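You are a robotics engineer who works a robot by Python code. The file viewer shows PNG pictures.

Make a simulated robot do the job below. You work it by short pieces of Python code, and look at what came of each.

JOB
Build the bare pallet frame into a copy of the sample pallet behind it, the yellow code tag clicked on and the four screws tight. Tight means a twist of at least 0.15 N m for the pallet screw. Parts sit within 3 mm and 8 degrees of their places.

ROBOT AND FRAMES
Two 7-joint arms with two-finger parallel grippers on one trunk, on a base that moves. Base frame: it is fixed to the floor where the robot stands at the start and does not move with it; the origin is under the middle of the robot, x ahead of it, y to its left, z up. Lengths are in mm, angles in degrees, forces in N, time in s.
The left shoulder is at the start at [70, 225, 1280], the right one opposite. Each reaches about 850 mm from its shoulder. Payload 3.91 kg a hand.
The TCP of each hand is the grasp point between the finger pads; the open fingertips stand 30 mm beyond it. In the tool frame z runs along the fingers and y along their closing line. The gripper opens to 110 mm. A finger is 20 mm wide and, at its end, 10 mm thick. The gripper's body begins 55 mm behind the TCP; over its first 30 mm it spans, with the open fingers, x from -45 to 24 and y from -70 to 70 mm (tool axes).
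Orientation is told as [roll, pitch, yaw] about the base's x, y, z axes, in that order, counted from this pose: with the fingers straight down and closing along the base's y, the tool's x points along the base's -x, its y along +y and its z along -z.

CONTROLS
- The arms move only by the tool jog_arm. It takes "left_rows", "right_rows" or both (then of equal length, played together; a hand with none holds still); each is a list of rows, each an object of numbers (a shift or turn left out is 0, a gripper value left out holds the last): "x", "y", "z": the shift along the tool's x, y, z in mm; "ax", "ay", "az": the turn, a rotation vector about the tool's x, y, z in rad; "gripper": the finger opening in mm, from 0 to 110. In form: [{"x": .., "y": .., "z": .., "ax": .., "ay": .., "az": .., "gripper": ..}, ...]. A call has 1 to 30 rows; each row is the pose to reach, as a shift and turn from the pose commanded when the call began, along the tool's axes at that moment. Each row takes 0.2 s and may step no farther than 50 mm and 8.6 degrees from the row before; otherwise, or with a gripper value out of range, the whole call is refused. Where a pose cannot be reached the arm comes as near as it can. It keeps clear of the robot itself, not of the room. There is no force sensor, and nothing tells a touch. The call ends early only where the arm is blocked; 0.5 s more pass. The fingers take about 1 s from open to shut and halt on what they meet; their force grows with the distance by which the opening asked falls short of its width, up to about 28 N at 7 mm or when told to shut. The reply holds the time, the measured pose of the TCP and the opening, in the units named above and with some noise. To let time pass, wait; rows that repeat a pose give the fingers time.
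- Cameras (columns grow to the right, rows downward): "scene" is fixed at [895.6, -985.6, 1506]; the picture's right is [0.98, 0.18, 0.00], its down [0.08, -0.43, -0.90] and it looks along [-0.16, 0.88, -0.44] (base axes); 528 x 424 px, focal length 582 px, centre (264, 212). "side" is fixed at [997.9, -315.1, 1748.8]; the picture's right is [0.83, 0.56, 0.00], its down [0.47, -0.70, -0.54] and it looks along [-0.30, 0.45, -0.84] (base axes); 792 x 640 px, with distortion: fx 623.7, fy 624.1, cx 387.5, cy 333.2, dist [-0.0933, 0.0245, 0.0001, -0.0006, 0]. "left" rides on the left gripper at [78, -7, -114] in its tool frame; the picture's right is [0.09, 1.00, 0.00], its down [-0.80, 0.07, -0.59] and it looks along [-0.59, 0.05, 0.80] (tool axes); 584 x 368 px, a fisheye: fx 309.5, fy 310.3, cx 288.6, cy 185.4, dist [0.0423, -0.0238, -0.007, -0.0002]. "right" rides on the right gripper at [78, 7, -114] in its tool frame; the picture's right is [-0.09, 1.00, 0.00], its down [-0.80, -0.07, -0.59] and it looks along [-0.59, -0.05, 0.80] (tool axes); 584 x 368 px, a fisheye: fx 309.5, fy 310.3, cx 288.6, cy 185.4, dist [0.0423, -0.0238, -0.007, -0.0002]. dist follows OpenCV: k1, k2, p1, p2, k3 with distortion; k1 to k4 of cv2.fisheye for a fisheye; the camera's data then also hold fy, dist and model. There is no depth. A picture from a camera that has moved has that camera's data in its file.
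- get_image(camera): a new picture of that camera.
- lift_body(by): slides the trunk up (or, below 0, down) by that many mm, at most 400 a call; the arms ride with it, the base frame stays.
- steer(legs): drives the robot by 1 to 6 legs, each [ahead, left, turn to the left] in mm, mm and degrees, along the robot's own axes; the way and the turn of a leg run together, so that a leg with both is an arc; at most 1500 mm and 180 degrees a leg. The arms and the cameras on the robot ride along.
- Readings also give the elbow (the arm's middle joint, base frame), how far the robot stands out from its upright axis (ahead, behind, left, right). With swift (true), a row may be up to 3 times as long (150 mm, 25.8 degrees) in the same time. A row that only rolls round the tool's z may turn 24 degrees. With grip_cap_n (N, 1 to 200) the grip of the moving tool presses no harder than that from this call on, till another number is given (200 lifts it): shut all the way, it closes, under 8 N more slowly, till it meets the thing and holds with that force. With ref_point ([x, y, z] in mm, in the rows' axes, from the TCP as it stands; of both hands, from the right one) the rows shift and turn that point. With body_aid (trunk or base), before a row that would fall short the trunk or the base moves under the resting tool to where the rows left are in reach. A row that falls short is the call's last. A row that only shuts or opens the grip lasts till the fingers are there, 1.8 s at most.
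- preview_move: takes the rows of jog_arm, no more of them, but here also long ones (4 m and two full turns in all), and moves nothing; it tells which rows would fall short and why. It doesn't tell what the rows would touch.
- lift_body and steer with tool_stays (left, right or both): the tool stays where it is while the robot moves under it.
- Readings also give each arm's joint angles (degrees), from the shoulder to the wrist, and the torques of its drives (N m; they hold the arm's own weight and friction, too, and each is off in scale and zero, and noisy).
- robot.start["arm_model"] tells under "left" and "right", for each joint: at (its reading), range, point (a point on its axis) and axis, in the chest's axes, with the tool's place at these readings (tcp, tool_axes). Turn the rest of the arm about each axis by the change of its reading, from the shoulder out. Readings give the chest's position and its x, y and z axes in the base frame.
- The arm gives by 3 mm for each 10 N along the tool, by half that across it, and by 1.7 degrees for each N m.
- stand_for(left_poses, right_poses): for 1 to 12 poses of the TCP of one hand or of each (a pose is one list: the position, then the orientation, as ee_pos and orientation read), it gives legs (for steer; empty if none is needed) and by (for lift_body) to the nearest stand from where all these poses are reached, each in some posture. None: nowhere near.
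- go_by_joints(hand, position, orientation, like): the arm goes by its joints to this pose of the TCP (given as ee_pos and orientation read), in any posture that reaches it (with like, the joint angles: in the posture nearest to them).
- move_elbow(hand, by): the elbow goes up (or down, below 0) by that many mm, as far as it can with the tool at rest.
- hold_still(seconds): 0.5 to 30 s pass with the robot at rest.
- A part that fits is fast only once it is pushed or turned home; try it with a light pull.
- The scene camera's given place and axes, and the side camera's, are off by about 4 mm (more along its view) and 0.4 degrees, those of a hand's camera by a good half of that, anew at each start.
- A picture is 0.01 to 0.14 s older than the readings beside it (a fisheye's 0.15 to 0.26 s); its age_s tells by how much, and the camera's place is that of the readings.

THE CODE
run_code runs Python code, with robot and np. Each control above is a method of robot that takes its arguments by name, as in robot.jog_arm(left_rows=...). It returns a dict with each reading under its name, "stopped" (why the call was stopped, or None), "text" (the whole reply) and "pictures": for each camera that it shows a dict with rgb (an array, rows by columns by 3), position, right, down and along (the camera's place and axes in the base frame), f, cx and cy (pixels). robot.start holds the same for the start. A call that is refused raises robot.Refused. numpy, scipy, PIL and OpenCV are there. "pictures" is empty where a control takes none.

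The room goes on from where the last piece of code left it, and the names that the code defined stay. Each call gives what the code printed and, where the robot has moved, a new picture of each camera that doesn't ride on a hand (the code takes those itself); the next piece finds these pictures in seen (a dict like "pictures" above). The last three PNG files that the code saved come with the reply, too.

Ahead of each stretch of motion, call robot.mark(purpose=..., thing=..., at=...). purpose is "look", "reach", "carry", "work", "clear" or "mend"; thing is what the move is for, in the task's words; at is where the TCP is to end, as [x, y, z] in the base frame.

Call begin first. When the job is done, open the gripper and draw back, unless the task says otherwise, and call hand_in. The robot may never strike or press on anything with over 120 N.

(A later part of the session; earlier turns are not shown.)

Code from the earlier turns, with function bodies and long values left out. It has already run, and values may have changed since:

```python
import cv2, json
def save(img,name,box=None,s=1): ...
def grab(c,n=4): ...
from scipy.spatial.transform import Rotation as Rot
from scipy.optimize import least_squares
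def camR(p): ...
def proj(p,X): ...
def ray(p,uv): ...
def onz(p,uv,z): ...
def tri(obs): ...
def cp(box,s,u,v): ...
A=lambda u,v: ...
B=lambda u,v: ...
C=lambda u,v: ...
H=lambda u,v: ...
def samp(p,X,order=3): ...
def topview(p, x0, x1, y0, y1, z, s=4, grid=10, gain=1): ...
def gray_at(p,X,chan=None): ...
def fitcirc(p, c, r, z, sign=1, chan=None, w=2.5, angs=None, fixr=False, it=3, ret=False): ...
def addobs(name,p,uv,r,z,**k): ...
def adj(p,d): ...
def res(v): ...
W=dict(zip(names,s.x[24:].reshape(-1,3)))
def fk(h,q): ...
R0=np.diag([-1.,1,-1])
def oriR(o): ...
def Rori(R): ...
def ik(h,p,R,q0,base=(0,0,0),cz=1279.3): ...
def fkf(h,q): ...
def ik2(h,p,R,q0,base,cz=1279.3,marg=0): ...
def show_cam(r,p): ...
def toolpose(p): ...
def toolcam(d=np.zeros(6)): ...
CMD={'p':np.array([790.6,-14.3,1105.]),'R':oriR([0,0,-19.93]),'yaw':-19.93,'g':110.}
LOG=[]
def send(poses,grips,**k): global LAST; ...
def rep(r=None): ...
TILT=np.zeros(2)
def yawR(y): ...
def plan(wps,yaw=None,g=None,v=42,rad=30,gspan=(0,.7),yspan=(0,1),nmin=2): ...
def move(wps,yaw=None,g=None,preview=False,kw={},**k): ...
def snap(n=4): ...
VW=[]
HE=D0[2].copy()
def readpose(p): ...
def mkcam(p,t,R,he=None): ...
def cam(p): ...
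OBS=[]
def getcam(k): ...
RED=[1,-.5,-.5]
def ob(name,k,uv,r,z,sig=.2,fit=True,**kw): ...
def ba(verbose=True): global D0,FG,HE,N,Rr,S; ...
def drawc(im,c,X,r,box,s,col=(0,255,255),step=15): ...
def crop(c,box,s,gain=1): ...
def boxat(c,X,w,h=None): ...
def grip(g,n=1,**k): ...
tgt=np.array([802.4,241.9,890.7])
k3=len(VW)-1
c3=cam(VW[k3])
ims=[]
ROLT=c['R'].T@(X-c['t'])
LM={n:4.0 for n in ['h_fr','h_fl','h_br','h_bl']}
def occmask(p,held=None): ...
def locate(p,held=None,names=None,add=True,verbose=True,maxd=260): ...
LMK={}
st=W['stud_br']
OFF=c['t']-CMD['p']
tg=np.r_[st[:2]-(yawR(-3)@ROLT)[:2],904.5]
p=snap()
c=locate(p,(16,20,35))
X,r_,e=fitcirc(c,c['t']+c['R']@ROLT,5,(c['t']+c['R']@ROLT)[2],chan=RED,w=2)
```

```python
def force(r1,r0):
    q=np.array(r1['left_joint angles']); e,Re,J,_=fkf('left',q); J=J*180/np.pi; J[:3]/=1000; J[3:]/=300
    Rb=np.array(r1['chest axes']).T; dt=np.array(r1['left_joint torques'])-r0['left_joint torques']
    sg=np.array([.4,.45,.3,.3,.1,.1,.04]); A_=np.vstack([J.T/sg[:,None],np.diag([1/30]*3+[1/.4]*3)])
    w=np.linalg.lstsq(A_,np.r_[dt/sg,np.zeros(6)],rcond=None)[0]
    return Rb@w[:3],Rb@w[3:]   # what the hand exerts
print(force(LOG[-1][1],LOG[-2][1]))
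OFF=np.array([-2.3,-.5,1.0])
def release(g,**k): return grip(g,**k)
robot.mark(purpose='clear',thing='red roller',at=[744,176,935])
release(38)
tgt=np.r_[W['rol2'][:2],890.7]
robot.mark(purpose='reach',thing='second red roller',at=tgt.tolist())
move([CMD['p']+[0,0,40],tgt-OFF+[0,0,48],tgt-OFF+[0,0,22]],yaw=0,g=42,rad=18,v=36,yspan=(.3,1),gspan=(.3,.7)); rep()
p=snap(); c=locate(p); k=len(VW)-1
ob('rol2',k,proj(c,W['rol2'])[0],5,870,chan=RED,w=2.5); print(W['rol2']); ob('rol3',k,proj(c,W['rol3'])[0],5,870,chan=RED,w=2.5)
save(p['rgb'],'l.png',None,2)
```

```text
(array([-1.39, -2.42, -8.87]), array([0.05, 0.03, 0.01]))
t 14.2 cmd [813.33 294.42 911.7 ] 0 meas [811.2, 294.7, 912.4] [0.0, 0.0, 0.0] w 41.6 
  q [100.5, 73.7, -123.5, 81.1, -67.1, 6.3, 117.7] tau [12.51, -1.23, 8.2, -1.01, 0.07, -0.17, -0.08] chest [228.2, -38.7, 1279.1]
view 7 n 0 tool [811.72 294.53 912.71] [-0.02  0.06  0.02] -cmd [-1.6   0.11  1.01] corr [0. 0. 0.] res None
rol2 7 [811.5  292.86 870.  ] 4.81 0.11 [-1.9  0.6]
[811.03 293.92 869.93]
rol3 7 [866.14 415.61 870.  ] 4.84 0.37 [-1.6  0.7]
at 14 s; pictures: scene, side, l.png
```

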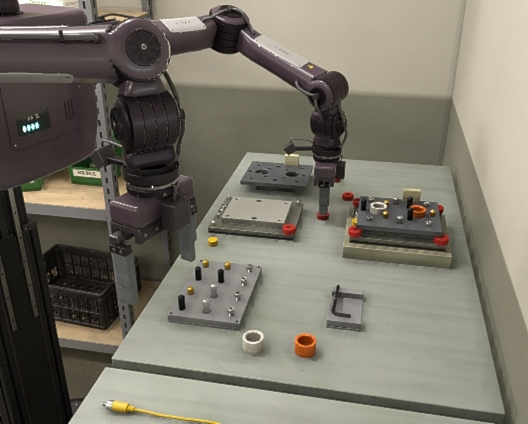

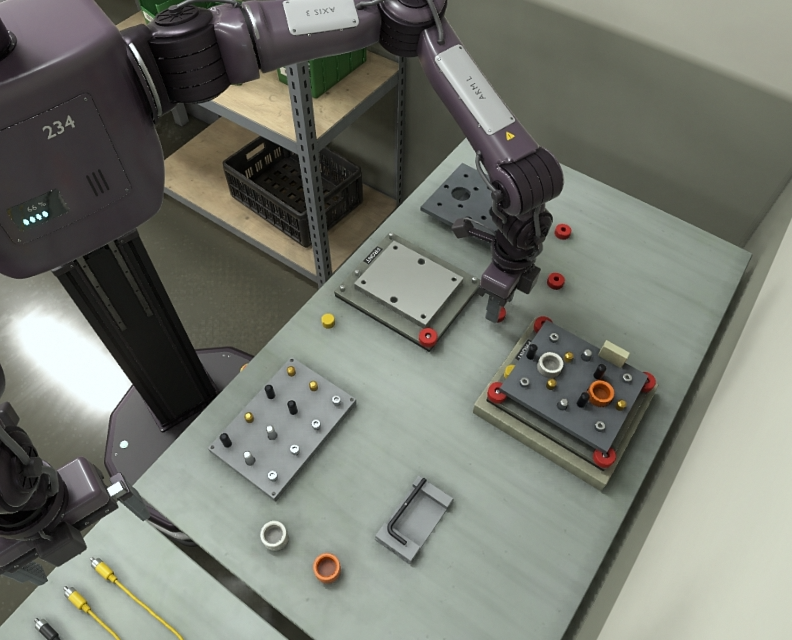

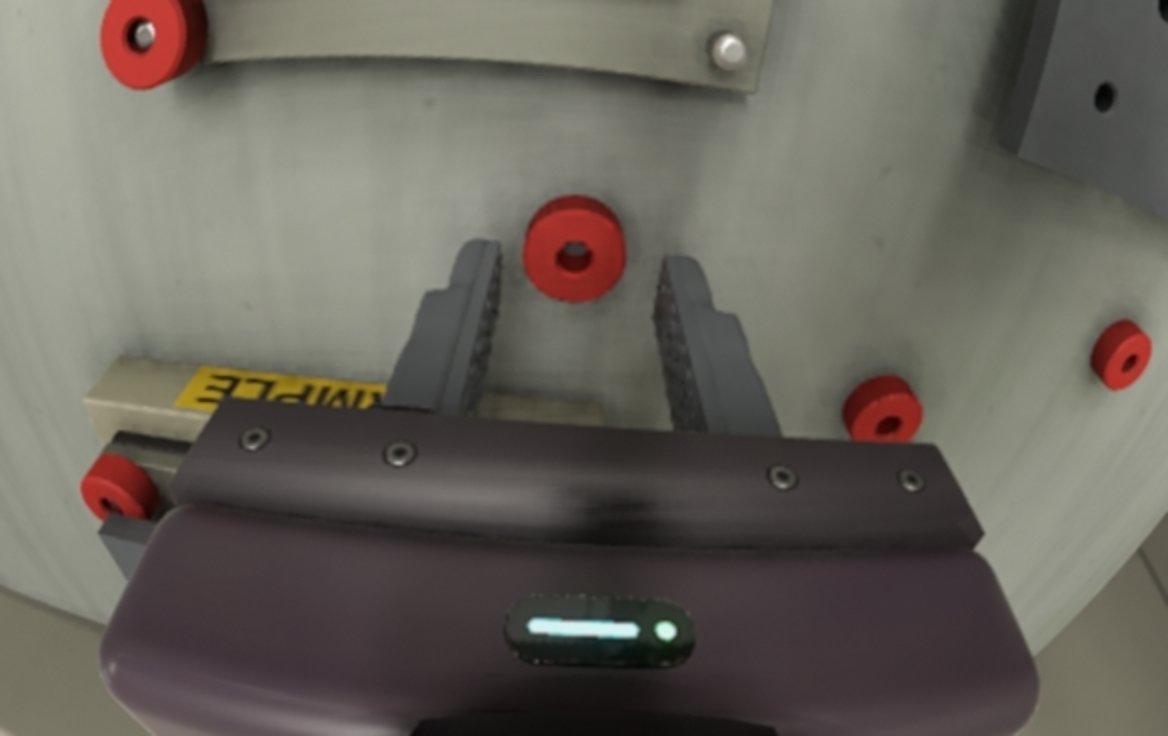

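```python
def inhand(p,guess,r,**k):
    tc=toolcam(HE); q=dict(p); 
    # camera in a frame with z up (tool at origin, yaw 0)
    q=mkcam(p,np.zeros(3),R0); g=R0@np.array(guess,float)
    X,r_,e=fitcirc(q,g,r,g[2],**k); return R0.T@X,r_,e
def pick_roller(X,c):
    off=c['t']-CMD['p']; tg=np.r_[X[:2],891.3]
    move([np.r_[tg[:2],905]-off,tg-off],v=12,rad=4); grip(20); rep()
    p=snap(); cc=locate(p,(16,20,35),verbose=False); zt=cc['t'][2]-870
    T,r_,e=inhand(p,[0,0,zt],5,chan=RED,w=2.5); print('in hand',T,r_,e); return T
X=fitcirc(c,W['rol2'],5,870,chan=RED,w=2.5)[0]
ob('stud_bl',k,H(730,53),0,0,.4,False); print(onz(c,H(730,53),883.7))
ROLT=pick_roller(X,c)
st=W['stud_bl']; tg=np.r_[st[:2]-(yawR(0)@ROLT)[:2],st[2]+ROLT[2]+12+5]; print(tg)
robot.mark(purpose='carry',thing='second red roller',at=[tg[0],tg[1],907])
move([CMD['p']+[0,0,42],tg-OFF+[0,0,10],tg-OFF],rad=20,v=30); rep()
p=snap(); c=locate(p,(16,20,35)); save(p['rgb'],'l.png',None,2); print(inhand(p,ROLT,5,chan=RED,w=2.5))
```

```text
[[747.99 323.43 883.7 ]]
t 15.8 cmd [813.1  292.75 890.29] 0 meas [810.3, 292.6, 891.8] [0.0, 0.0, 0.0] w 28.7 
  q [97.0, 72.3, -123.7, 79.7, -63.5, 6.7, 118.4] tau [11.52, -0.99, 7.73, -1.17, 0.05, 0.04, -0.11] chest [228.0, -38.5, 1279.1]
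view 8 n 0 tool [811.58 292.9  891.44] [-0.01  0.01  0.02] -cmd [-1.52  0.16  1.15] corr [0. 0. 0.] res None
in hand [ 0.25 -0.03 21.44] 4.969588660038528 0.12381343806476597
[747.21 325.23 922.09]
t 17.4 cmd [749.51 325.73 921.09] 0 meas [747.8, 325.9, 921.8] [0.0, 0.1, 0.0] w 28.7 
  q [102.5, 89.2, -119.8, 93.9, -72.7, -1.1, 114.4] tau [8.55, -1.71, 8.96, 0.17, -0.06, -0.13, -0.12] chest [228.0, -38.4, 1279.0]
   h_br [0.86 0.92] 4.16 0.3 REJ
   h_bl [0.06 0.35] 4.35 0.21 
   p_Bb [ 0.78 -0.11] 18.22 0.1 
view 9 n 2 tool [747.24 325.96 922.88] [-0.    0.11  0.07] -cmd [-2.27  0.23  1.78] corr [-0.34 -0.22  0.3 ] res 1.5
(array([ 0.25,  0.02, 21.44]), np.float64(4.95613379687536), 0.11750536357036268)
at 17 s; pictures: scene, side, l.png
```

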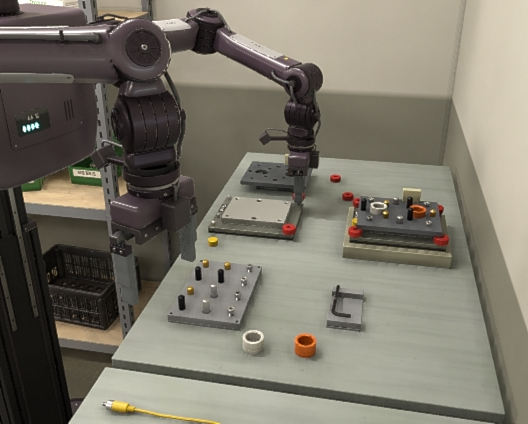

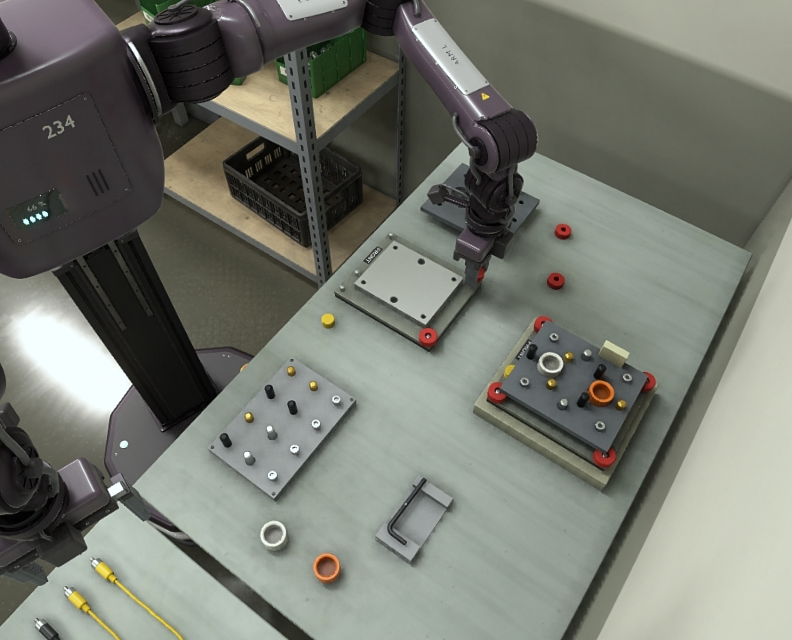

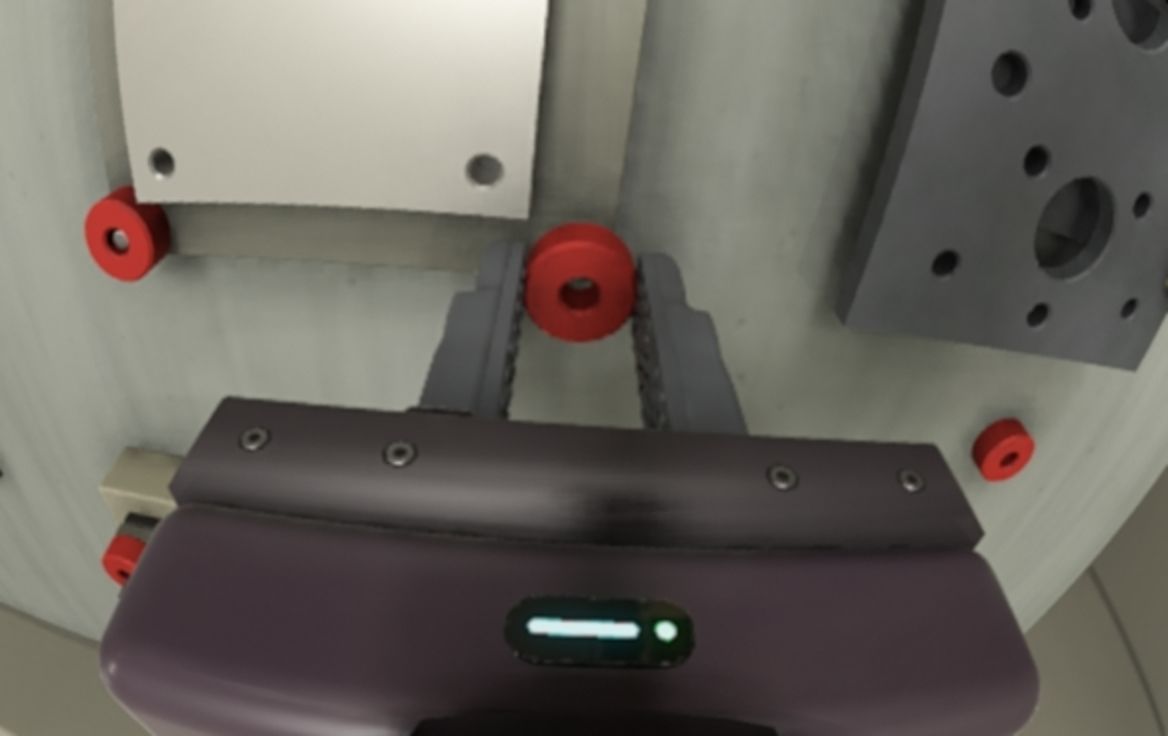

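```python
def seat_roller(stxy,c,T):
    off=c['t']-CMD['p']; tg=np.r_[np.array(stxy)-(yawR(CMD['yaw'])@T)[:2],873.8+12+T[2]-2.0]; r0=LAST
    move([np.r_[tg[:2],920]-off,tg-off],v=7,rad=2); rep()
    p=snap(); cc=locate(p,(16,20,35),verbose=False); print('roller',cc['t']+cc['R']@inhand(p,T,5,chan=RED,w=2.5)[0],'F',force(LAST,r0))
    save(p['rgb'],'b.png',(200,70,400,220),4); return cc
robot.mark(purpose='work',thing='second red roller',at=[747,325,907])
c=seat_roller([747.2,324.7],c,ROLT)
```

```text
t 18.5 cmd [749.64 324.44 903.45] 0 meas [747.8, 324.3, 907.7] [0.0, 0.1, 0.1] w 28.7 
  q [100.2, 87.7, -120.9, 92.7, -69.2, -0.6, 114.7] tau [6.0, -2.22, 6.3, -0.27, 0.73, 0.16, -0.15] chest [225.1, -38.6, 1278.0]
view 10 n 3 tool [747.6  324.27 907.8 ] [-0.02  0.05  0.07] -cmd [-2.04 -0.18  4.35] corr [-0.33 -0.91  0.26] res 3.9
roller [747.22 324.36 886.37] F (array([  4.12,  -0.45, -13.13]), array([-0.35,  0.41, -0.03]))
at 19 s; pictures: scene, side, b.png
```

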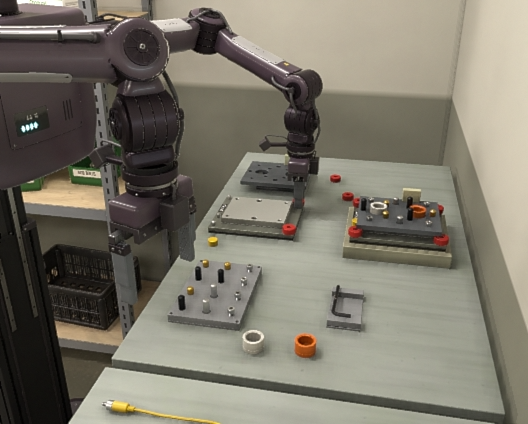

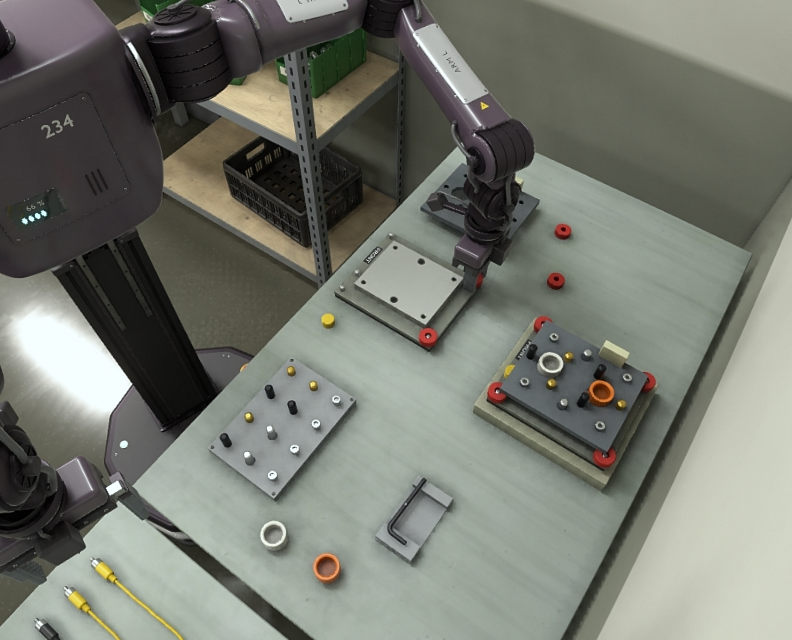

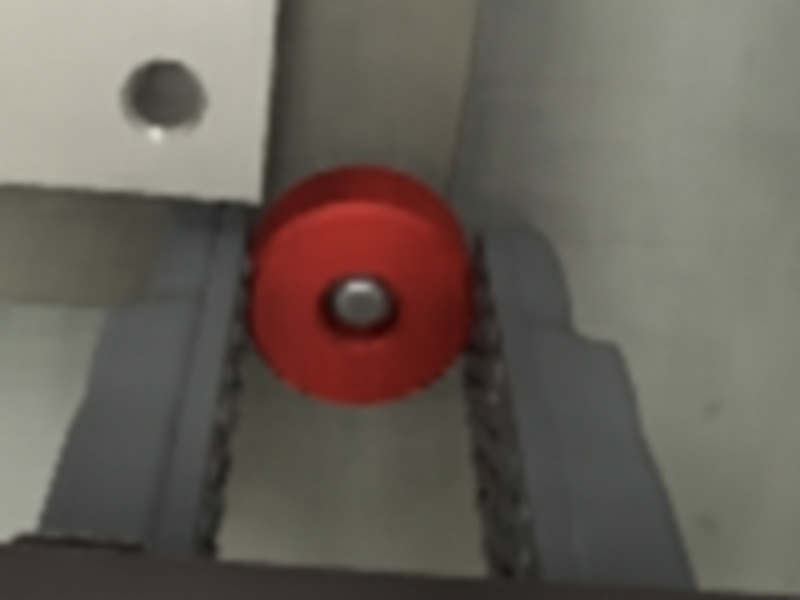

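```python
OFF=np.array([-2.0,0,1.2])
robot.mark(purpose='clear',thing='second red roller',at=[747,325,940])
release(38)
tgt=np.r_[W['rol4'][:2],891]
wp=[CMD['p']+[0,0,42],tgt-OFF+[0,0,52],tgt-OFF+[0,0,22]]
move(wp+[tgt-OFF],yaw=0,g=44,preview=True)
robot.mark(purpose='reach',thing='third red roller',at=tgt.tolist())
move(wp,yaw=0,g=44,rad=22,v=40,gspan=(.3,.7)); rep()
p=snap(); c=locate(p); k=len(VW)-1
ob('rol4',k,proj(c,W['rol4'])[0],5,870,chan=RED,w=2.5); print(W['rol4'])
save(p['rgb'],'l.png',None,2)
```

```text
10 every row is in reach
t 22.2 cmd [827.1  532.72 911.8 ] 0 meas [825.1, 533.7, 912.2] [0.1, 0.0, 0.1] w 43.7 
  q [81.1, 62.0, -132.0, 20.9, -61.7, 43.2, 82.0] tau [11.89, 2.38, 1.34, -6.25, 0.01, -0.13, -0.16] chest [227.3, -38.2, 1279.4]
view 11 n 0 tool [825.9  533.72 912.25] [ 0.11 -0.1   0.09] -cmd [-1.2   1.    0.45] corr [0. 0. 0.] res None
rol4 11 [825.47 531.92 870.  ] 4.79 0.11 [-1.5  0.5]
[825.1  532.72 869.93]
at 22 s; pictures: scene, side, l.png
```

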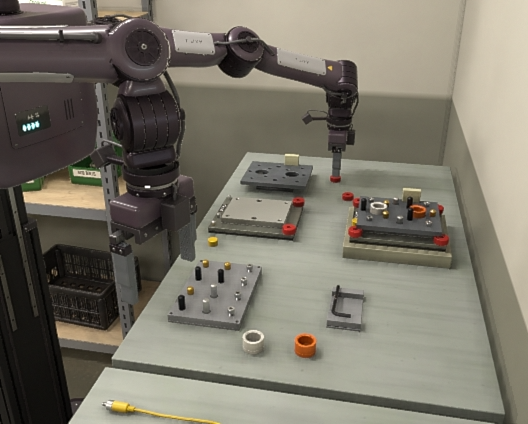

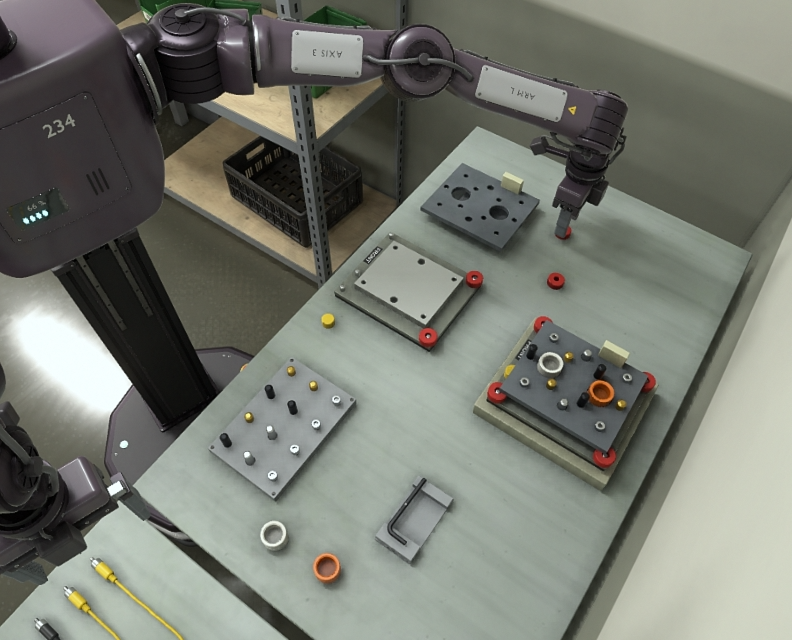

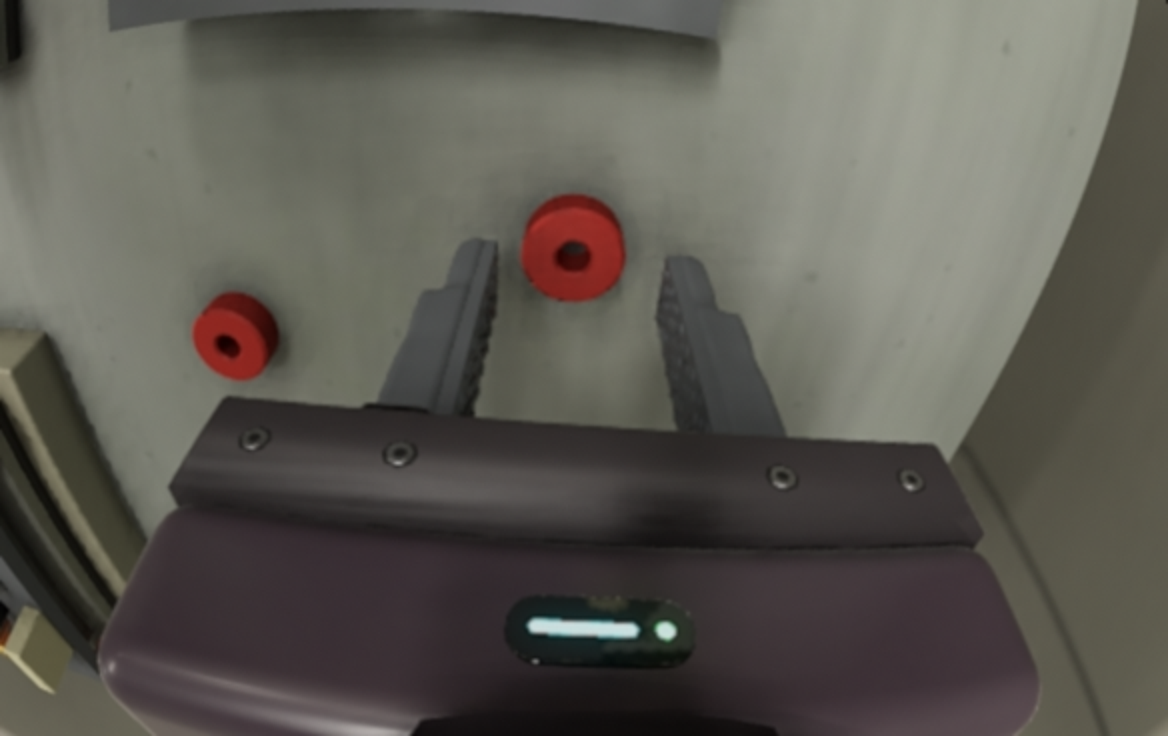

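```python
X=fitcirc(c,W['rol4'],5,870,chan=RED,w=2.5)[0]
ob('rol3',k,proj(c,W['rol3'])[0],5,870,chan=RED,w=2.5)
ROLT=pick_roller(X,c)
OFF=np.array([-2.2,-.3,1.4])
st=np.array([568.9,328.1,883.7]); tg=np.r_[st[:2]-(yawR(-10)@ROLT)[:2],st[2]+ROLT[2]+12+5]; print(tg)
robot.mark(purpose='carry',thing='third red roller',at=[tg[0],tg[1],907])
move([CMD['p']+[0,0,62],tg-OFF+[0,0,26],tg-OFF],yaw=-10,rad=24,v=42); rep()
p=snap(); c=locate(p,(16,20,35)); save(p['rgb'],'l.png',None,2); print(inhand(p,ROLT,5,chan=RED,w=2.5))
```

```text
rol3 11 [866.41 415.42 870.  ] 4.66 0.2 [-1.3  1.1]
t 24.1 cmd [826.68 530.91 890.85] 0 meas [823.9, 530.8, 891.1] [0.0, 0.1, 0.1] w 28.8 
  q [76.5, 60.8, -131.0, 19.8, -57.7, 44.9, 85.2] tau [11.6, 3.54, 0.89, -6.82, 0.08, -0.09, -0.13] chest [227.4, -38.2, 1279.4]
view 12 n 0 tool [824.46 530.59 891.43] [0.03 0.07 0.04] -cmd [-2.21 -0.32  0.58] corr [0. 0. 0.] res None
in hand [-1.2   0.25 21.43] 4.947330150621044 0.14811569719821271
[567.59 328.01 922.13]
t 27.5 cmd [569.79 328.31 920.73] -10 meas [568.5, 329.9, 920.9] [0.4, 0.0, -9.9] w 28.8 
  q [74.0, 119.7, -101.9, 127.6, -64.3, -9.4, 105.0] tau [-0.57, 3.14, 6.96, 1.3, 0.01, -0.08, -0.14] chest [225.3, -38.0, 1279.6]
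   p_fr [1.05 1.75] 4.26 0.2 
   p_f [1.15 1.35] 4.57 0.11 
   p_Bf [0.81 1.33] 18.09 0.12 
view 13 n 3 tool [568.51 328.8  920.36] [ 0.38 -0.01 -9.88] -cmd [-1.28  0.49 -0.37] corr [-0.49 -0.88 -0.54] res 1.7
(array([-1.08,  0.18, 21.43]), np.float64(4.859377308170087), 0.19321956221165149)
at 28 s; pictures: scene, side, l.png
```

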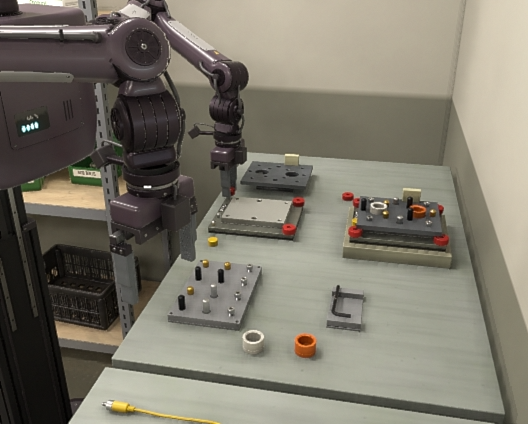

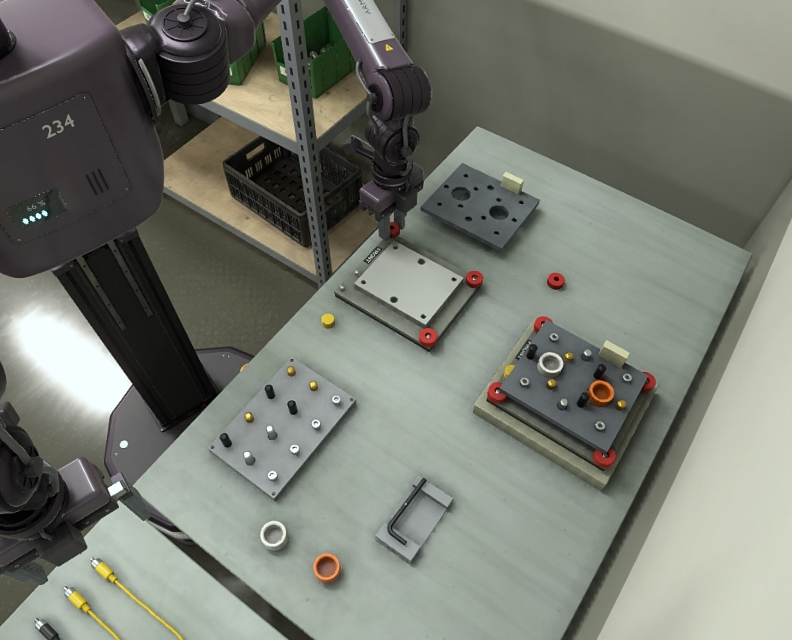

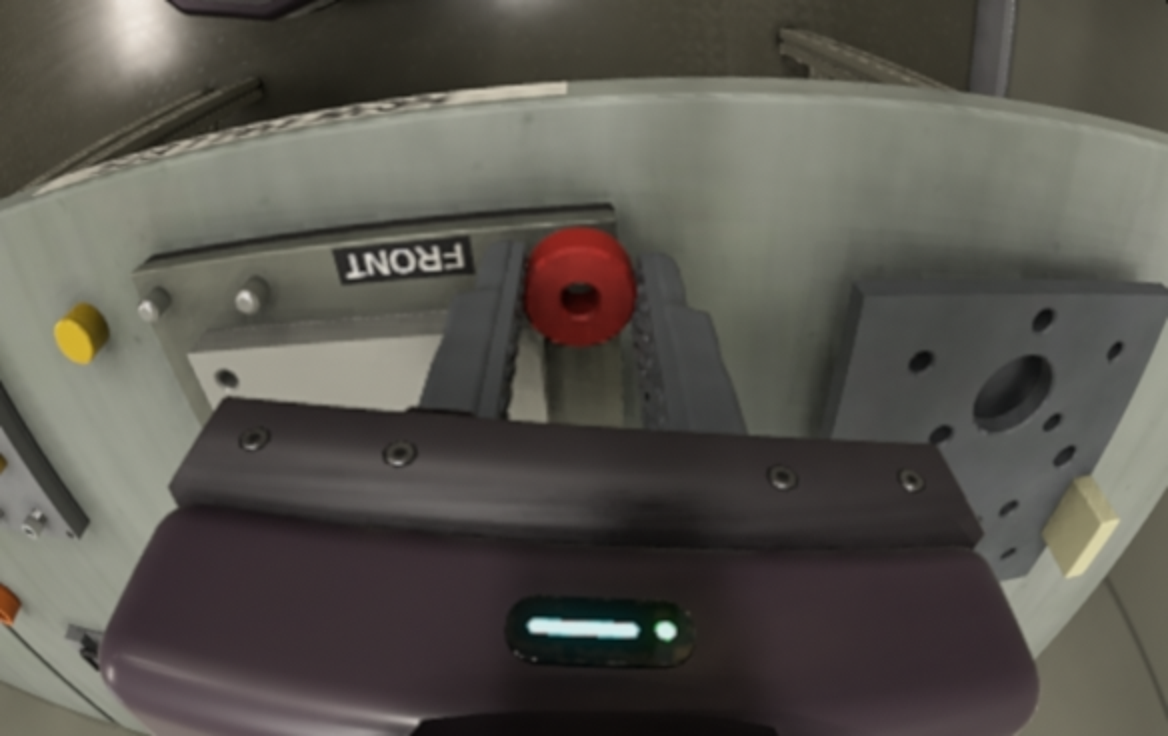

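```python
k=len(VW)-1
ob('h_fr',k,H(227,378),4.1,888.1,w=2); ob('blk_fr',k,H(188,354),0,0,.5,False)
ob('tag',k,H(75,339),10.5,870,sign=-1,chan=[.5,.5,-1],angs=np.arange(-150,10,8),w=2.5)
for n,uv in [('p_fl',H(1116,350)),('p_dl',H(1064,455))]: ob(n,k,uv,LM[n],888.5,w=2)
ba(False); c=cam(p); print(c['t'],Rori(c['R']))
def framefit():
    global FC,FA
    Pn=np.array([W[n][:2] for n in['h_fr','h_fl','h_br','h_bl']]); FC=Pn.mean(0)
    ex=(Pn[2]+Pn[3]-Pn[0]-Pn[1])/2; ey=(Pn[1]+Pn[3]-Pn[0]-Pn[2])/2
    FA=(np.degrees(np.arctan2(ex[1],ex[0]))+np.degrees(np.arctan2(-ey[0],ey[1])))/2
    print('frame',FC,FA,np.linalg.norm(ex),np.linalg.norm(ey),W['h_fr'][2])
def rot2(a): a=np.radians(a); return np.array([[np.cos(a),-np.sin(a)],[np.sin(a),np.cos(a)]])
def F2W(x,y,z): return np.r_[FC+rot2(FA)@[x,y],z]
def W2F(X): return rot2(-FA)@(np.array(X[:2])-FC)
framefit()
for n in W:
    if n[:3] in('stu','blk','bas','tag') or n[:2] in('h_','d_'): print(n,W[n],W2F(W[n]))
def drawl(im,c,Pn,box,s,col=(0,255,255),n=25):
    for a,b in zip(Pn[:-1],Pn[1:]):
        for u in (proj(c,np.linspace(a,b,n))-box[:2])*s: cv2.circle(im,(int(u[0]),int(u[1])),1,col,-1)
b=np.array([20,90,340,220]); im=crop(c,b,4)
drawl(im,c,[F2W(x,y,873.8) for x,y in[(100,85),(-100,85),(-100,-85),(100,-85)]],b,4,n=60); drawl(im,c,[F2W(x,y,888.1) for x,y in[(74,60),(-74,60),(-74,-60),(74,-60)]],b,4,n=40)
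for x,y in[(-89,-74),(-89,74),(-88.5,-32.5)]: drawc(im,c,F2W(x,y,883.7),2.3,b,4,(255,0,255),45)
save(im,'a.png')
```

```text
h_fr 13 [593.88 207.93 888.1 ] 3.96 0.21 [0.1 0.4]
tag 13 [581.94 119.7  870.  ] 10.55 0.09 [-0.9  1.7]
p_fl 13 [608.4  533.45 888.5 ] 4.02 0.19 [-0.6  0.4]
p_dl 13 [663.98 532.02 888.5 ] 5.96 0.2 [0.3 0.6]
rms 0.68 HE [ 0.16  1.86 -2.99  0.01  0.28  0.12] sd [0.23 0.49 1.07 0.09 0.06 0.06] finger [-0.54 -0.21  0.9 ] cam in tool [  78.3    -6.66 -117.51]
[567.53 328.18 921.34] [ 0.4  -0.02 -9.91]
frame [656.79 252.62] -1.2259129195467184 124.34349817715898 96.05342545219771 887.6159513827532
d_l [651.7  300.52 887.58] [-6.11 47.77]
d_r [657.72 204.49 887.61] [  1.96 -48.11]
h_bl [719.98 299.4  887.59] [62.17 48.12]
h_br [717.91 203.23 887.56] [ 62.17 -48.08]
h_fl [595.69 301.87 887.6 ] [-62.14  47.93]
h_fr [593.58 205.99 887.62] [-62.2  -47.98]
base_br [755.   165.84 873.18] [100.04 -84.66]
blk_bl [731.99 311.28 887.61] [73.93 60.26]
blk_br [730.18 190.58 887.61] [ 74.71 -60.46]
blk_fl [583.65 314.73 887.59] [-74.45  60.53]
blk_fr [582.1  194.26 887.58] [-73.42 -59.95]
stud_bl [747.78 324.34 884.35] [89.44 73.65]
stud_br [744.53 176.07 884.34] [ 89.36 -74.66]
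stud_fl [569.14 326.7  884.33] [-89.21  72.19]
stud_fr [565.66 179.97 884.33] [-89.56 -74.58]
stud_tag [567.83 222.05 883.01] [-88.29 -32.47]
tag [580.55 118.68 870.55] [ -73.36 -135.54]
at 28 s; pictures: a.png
```

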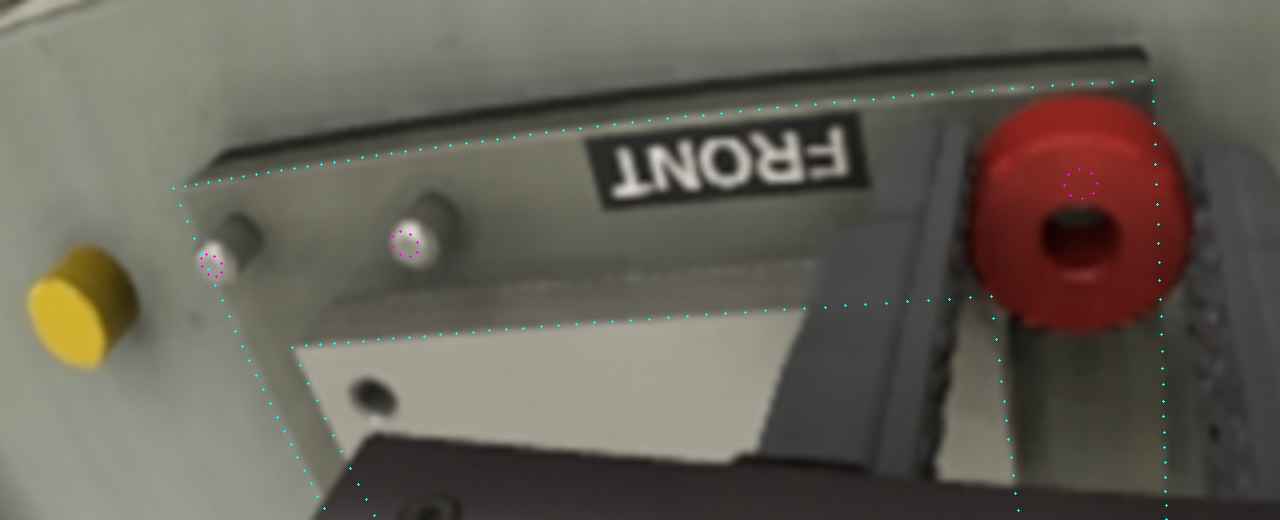

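```python
robot.mark(purpose='work',thing='third red roller',at=[568,328,907])
c=seat_roller(F2W(-89.1,74,0)[:2],c,np.array([-1.1,.18,21.43]))
```

```text
t 28.6 cmd [570.35 328.6  904.62] -10 meas [568.9, 328.8, 907.4] [0.4, 0.0, -10.0] w 28.8 
  q [73.2, 118.1, -104.4, 126.2, -61.3, -10.6, 104.4] tau [-0.81, 2.95, 5.28, 0.51, 0.43, -0.55, -0.14] chest [225.0, -38.9, 1278.6]
view 14 n 3 tool [568.67 329.41 908.52] [  0.35  -0.01 -10.  ] -cmd [-1.69  0.81  3.9 ] corr [-0.19  0.99  1.04] res 1.0
roller [570.   329.43 887.09] F (array([ 0.97,  0.6 , -9.89]), array([ 0.14, -0.35,  0.  ]))
at 29 s; pictures: scene, side, b.png
```

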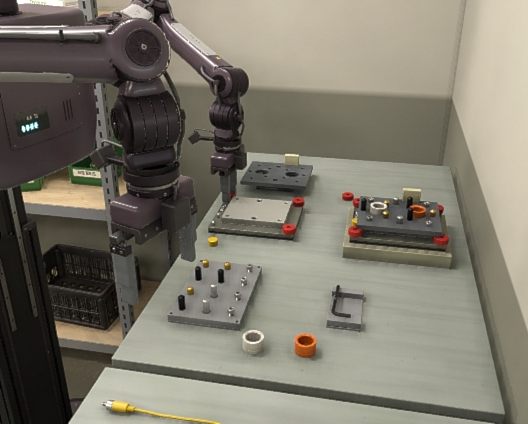

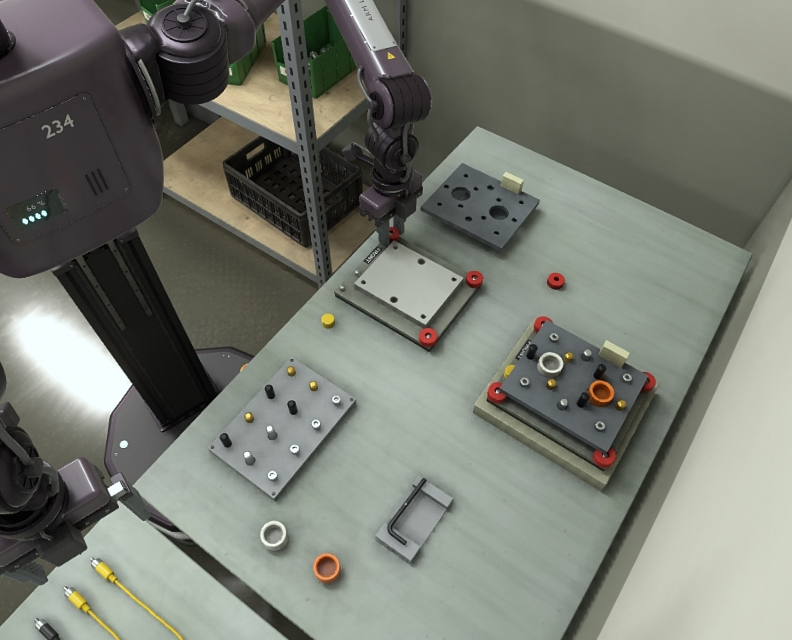

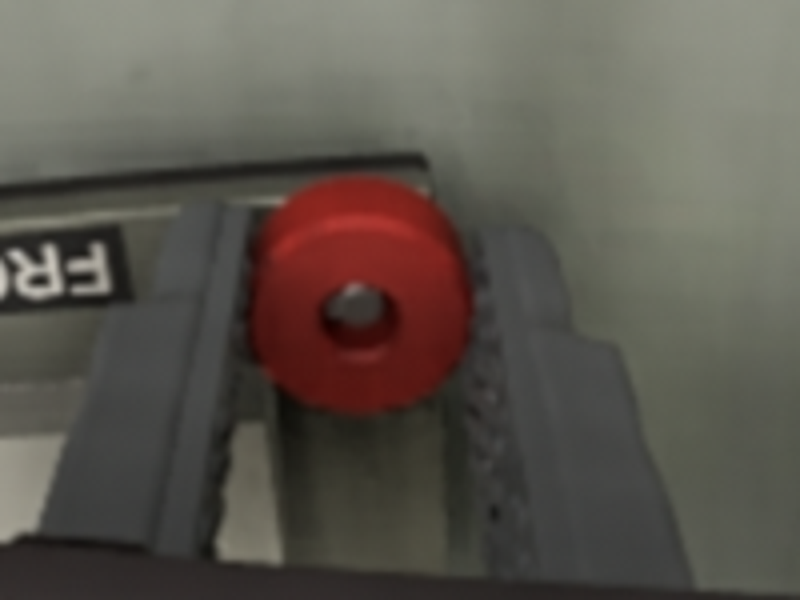

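```python
OFF=np.array([-1.9,.8,.8])
robot.mark(purpose='clear',thing='third red roller',at=[568,328,940])
release(38)
tgt=np.r_[W['rol3'][:2],891]
wp=[CMD['p']+[0,0,46],tgt-OFF+[0,0,56],tgt-OFF+[0,0,22]]
robot.mark(purpose='reach',thing='last red roller',at=tgt.tolist())
move(wp,yaw=0,g=44,rad=22,v=42,gspan=(.3,.7),yspan=(.15,.9)); rep()
p=snap(); c=locate(p); k=len(VW)-1
ob('rol3',k,proj(c,W['rol3'])[0],5,870,chan=RED,w=2.5); print(W['rol3'])
save(p['rgb'],'l.png',None,2)
```

```text
t 32.6 cmd [867.99 415.16 912.2 ] 0 meas [867.1, 415.4, 912.4] [0.2, 0.0, -0.1] w 43.7 
  q [78.8, 64.0, -97.5, 37.7, -74.8, 10.6, 85.3] tau [13.76, 2.52, 4.79, -2.25, 0.05, 0.02, -0.14] chest [228.1, -38.2, 1278.6]
view 15 n 0 tool [867.43 415.39 912.78] [ 0.21 -0.09 -0.08] -cmd [-0.56  0.23  0.58] corr [0. 0. 0.] res None
rol3 15 [867.05 415.19 870.  ] 5.39 0.18 [-1.5  1.2]
[866.09 415.96 870.28]
at 33 s; pictures: scene, side, l.png
```

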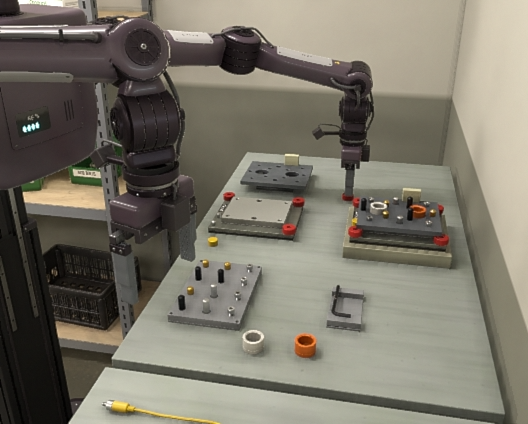

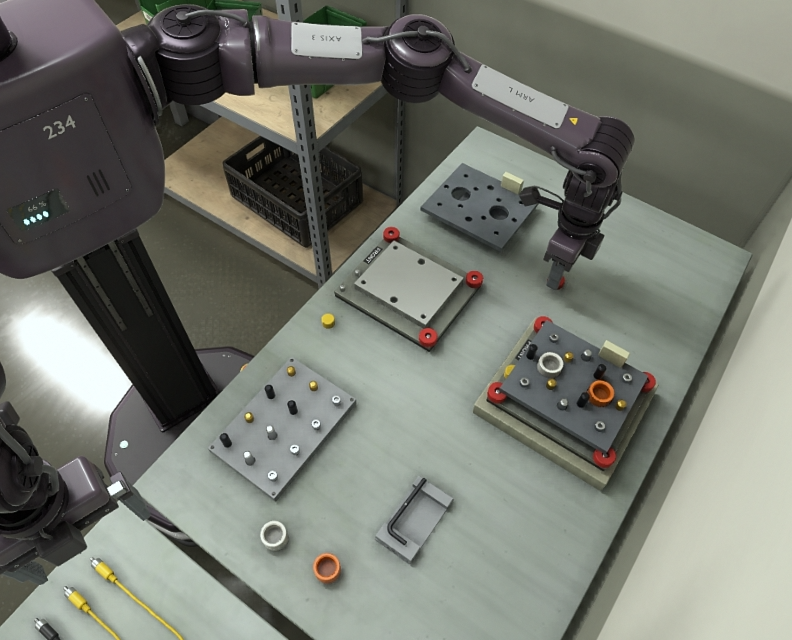

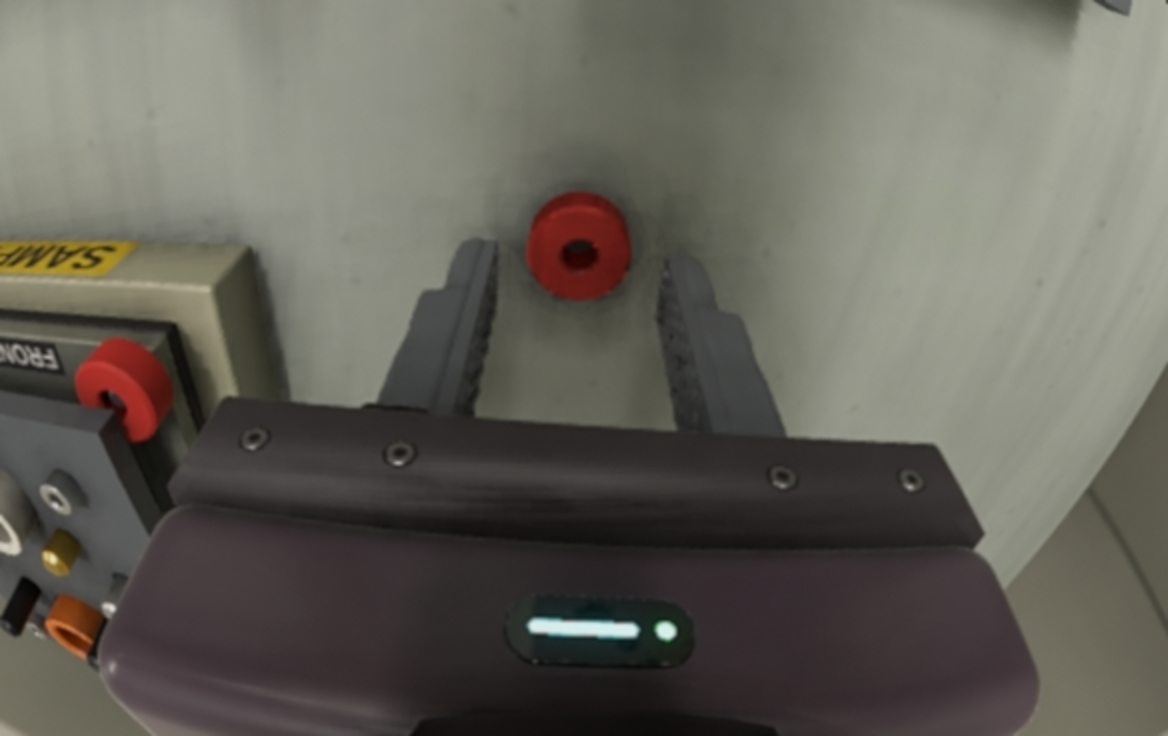

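```python
X=fitcirc(c,W['rol3'],5,870,chan=RED,w=2.5)[0]
ROLT=pick_roller(X,c)
OFF=np.array([-2.2,-.3,1.0])
st=F2W(-89.1,-74.2,883.7); tg=np.r_[st[:2]-(yawR(-2)@ROLT)[:2],st[2]+ROLT[2]+12+5]; print(tg)
wp=[CMD['p']+[0,0,56],tg-OFF+[0,0,22],tg-OFF]
move(wp,yaw=-2,preview=True)
robot.mark(purpose='carry',thing='last red roller',at=[tg[0],tg[1],907])
move(wp,yaw=-2,rad=24,v=42); rep()
p=snap(); c=locate(p,(16,20,35)); save(p['rgb'],'l.png',None,2); print(inhand(p,ROLT,5,chan=RED,w=2.5))
```

```text
t 34.3 cmd [867.61 414.97 890.72] 0 meas [865.5, 416.4, 891.6] [0.2, 0.1, -0.1] w 28.7 
  q [75.5, 62.2, -97.4, 35.0, -72.3, 12.3, 85.1] tau [13.54, 3.47, 4.42, -2.33, 0.07, -0.01, -0.11] chest [228.3, -38.3, 1278.6]
view 16 n 0 tool [865.84 416.45 891.24] [ 0.19  0.1  -0.03] -cmd [-1.76  1.48  0.52] corr [0. 0. 0.] res None
in hand [-0.77  0.11 21.24] 5.1215427012318075 0.20734978660736836
[565.27 180.21 921.94]
13 every row is in reach
t 38.1 cmd [567.47 180.51 920.94] -2 meas [566.8, 179.8, 920.6] [0.2, -0.3, -1.9] w 28.7 
  q [67.2, 94.4, -93.5, 139.3, -70.9, -19.0, 149.8] tau [3.87, 2.66, 5.27, 2.42, 0.18, -0.14, -0.15] chest [226.9, -39.6, 1278.1]
   h_fl [ 0.14 -1.04] 3.84 0.18 
   rack_fl [0.2  0.27] 2.72 0.1 
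view 17 n 2 tool [565.76 180.58 921.89] [ 0.26 -0.28 -1.84] -cmd [-1.72  0.07  0.96] corr [-0.51  0.35  0.54] res 0.8
(array([-0.8 ,  0.17, 21.24]), np.float64(5.086935289946849), 0.1418137027504267)
at 38 s; pictures: scene, side, l.png
```

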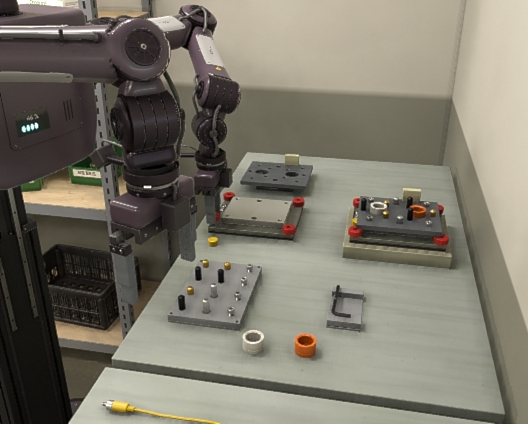

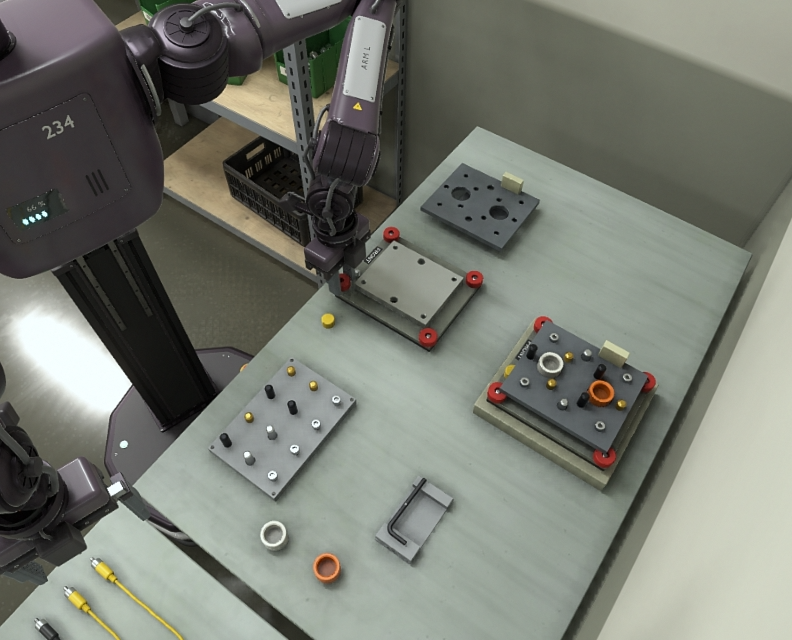

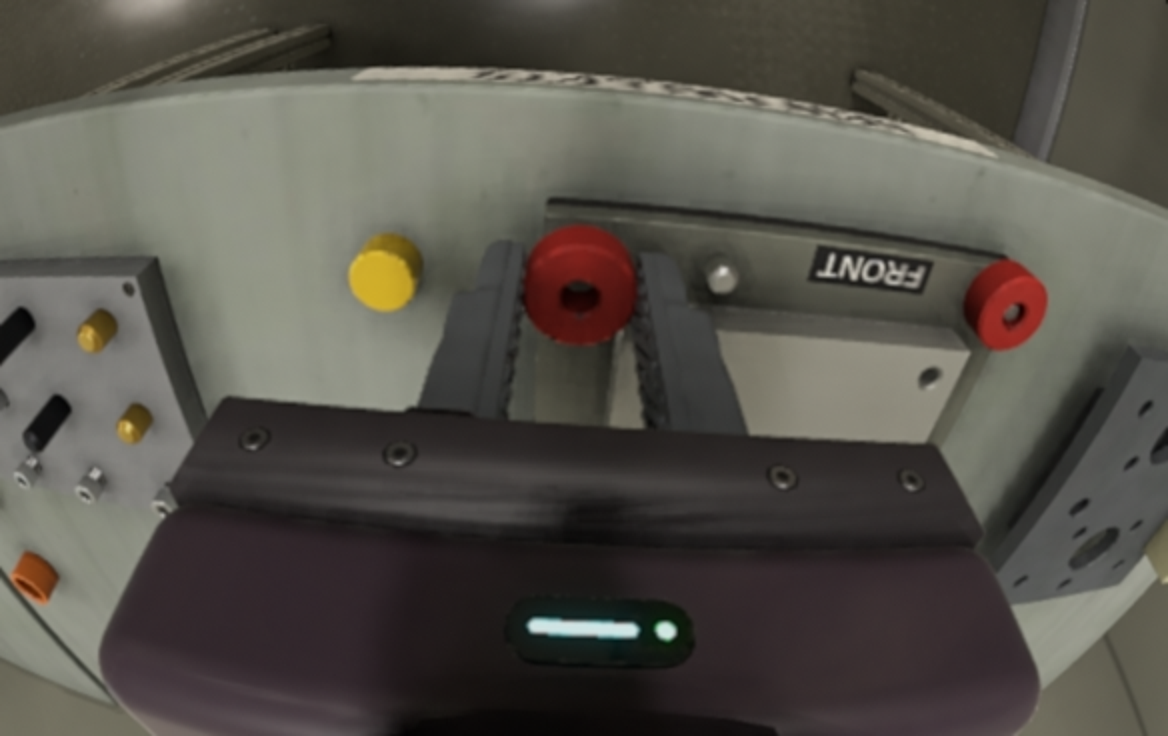

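```python
k17=len(VW)-1; c17=c
robot.mark(purpose='work',thing='last red roller',at=[565,180,907])
c=seat_roller(F2W(-89.1,-74.2,0)[:2],c,ROLT); k18=len(VW)-1
YEL=[.5,.5,-1]
for kk in (k17,k18): 
    cc=cam(VW[kk]); az=np.degrees(np.arctan2(*(W['tag']-cc['position'])[[1,0]]))
    ob('tag',kk,proj(cc,W['tag'])[0],10.5,870.5,sign=-1,chan=YEL,angs=az+np.arange(-85,86,8),w=2.5)
ims=[]
for kk in (13,k17,k18):
    cc=cam(VW[kk]); X=F2W(-88.5,-32.5,883.7); b=boxat(cc,X-[0,0,4],32); print(b); im=crop(cc,b,12,1.2); drawc(im,cc,X,2.3,b,12,step=30); drawc(im,cc,X-[0,0,10],4.5,b,12,(255,255,0),30)
    b=boxat(cc,W['tag']-[0,0,6],48); im2=crop(cc,b,8); drawc(im2,cc,W['tag'],10.5,b,8,step=20); drawc(im2,cc,W['tag']-[0,0,12],10.5,b,8,(255,0,255),20)
    ims.append(np.vstack([im,im2]))
save(np.hstack(ims),'a.png')
e0=onz(c17,H(400,79),858)[0]; e1=onz(c17,H(990,158),858)[0]; print(e0,e1)
ys=np.linspace(380,90,1160); zs=np.linspace(860,820,160); Y,Z=np.meshgrid(ys,zs); Xx=e0[0]+(Y-e0[1])*(e1[0]-e0[0])/(e1[1]-e0[1])
save(np.clip(samp(c17,np.stack([Xx,Y,Z],-1)),0,255).astype(np.uint8),'c.png')
```

```text
t 39.1 cmd [566.99 180.14 904.08] -2 meas [564.9, 180.7, 907.2] [0.3, -0.5, -1.9] w 28.7 
  q [65.2, 93.4, -95.1, 137.5, -67.7, -21.2, 148.0] tau [2.81, 2.51, 3.58, 2.28, -0.08, 0.55, -0.14] chest [226.6, -39.8, 1278.2]
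view 18 n 1 tool [565.46 181.15 907.62] [ 0.34 -0.48 -1.9 ] -cmd [-1.53  1.02  3.54] corr [0.16 0.05 0.04] res 0.1
roller [566.56 181.19 886.39] F (array([-1.2 ,  0.4 , -3.94]), array([-0.22,  0.43,  0.01]))
tag 17 [580.77 118.6  870.5 ] 10.76 0.09 [-0.1  0.3]
tag 18 [580.82 118.67 870.5 ] 10.8 0.04 [0.1 0.3]
[107 131 139 163]
[343 120 375 152]
[347 132 379 164]
[519.46 126.03 858.  ] [524.79 317.45 858.  ]
at 39 s; pictures: scene, side, b.png, a.png, c.png
```

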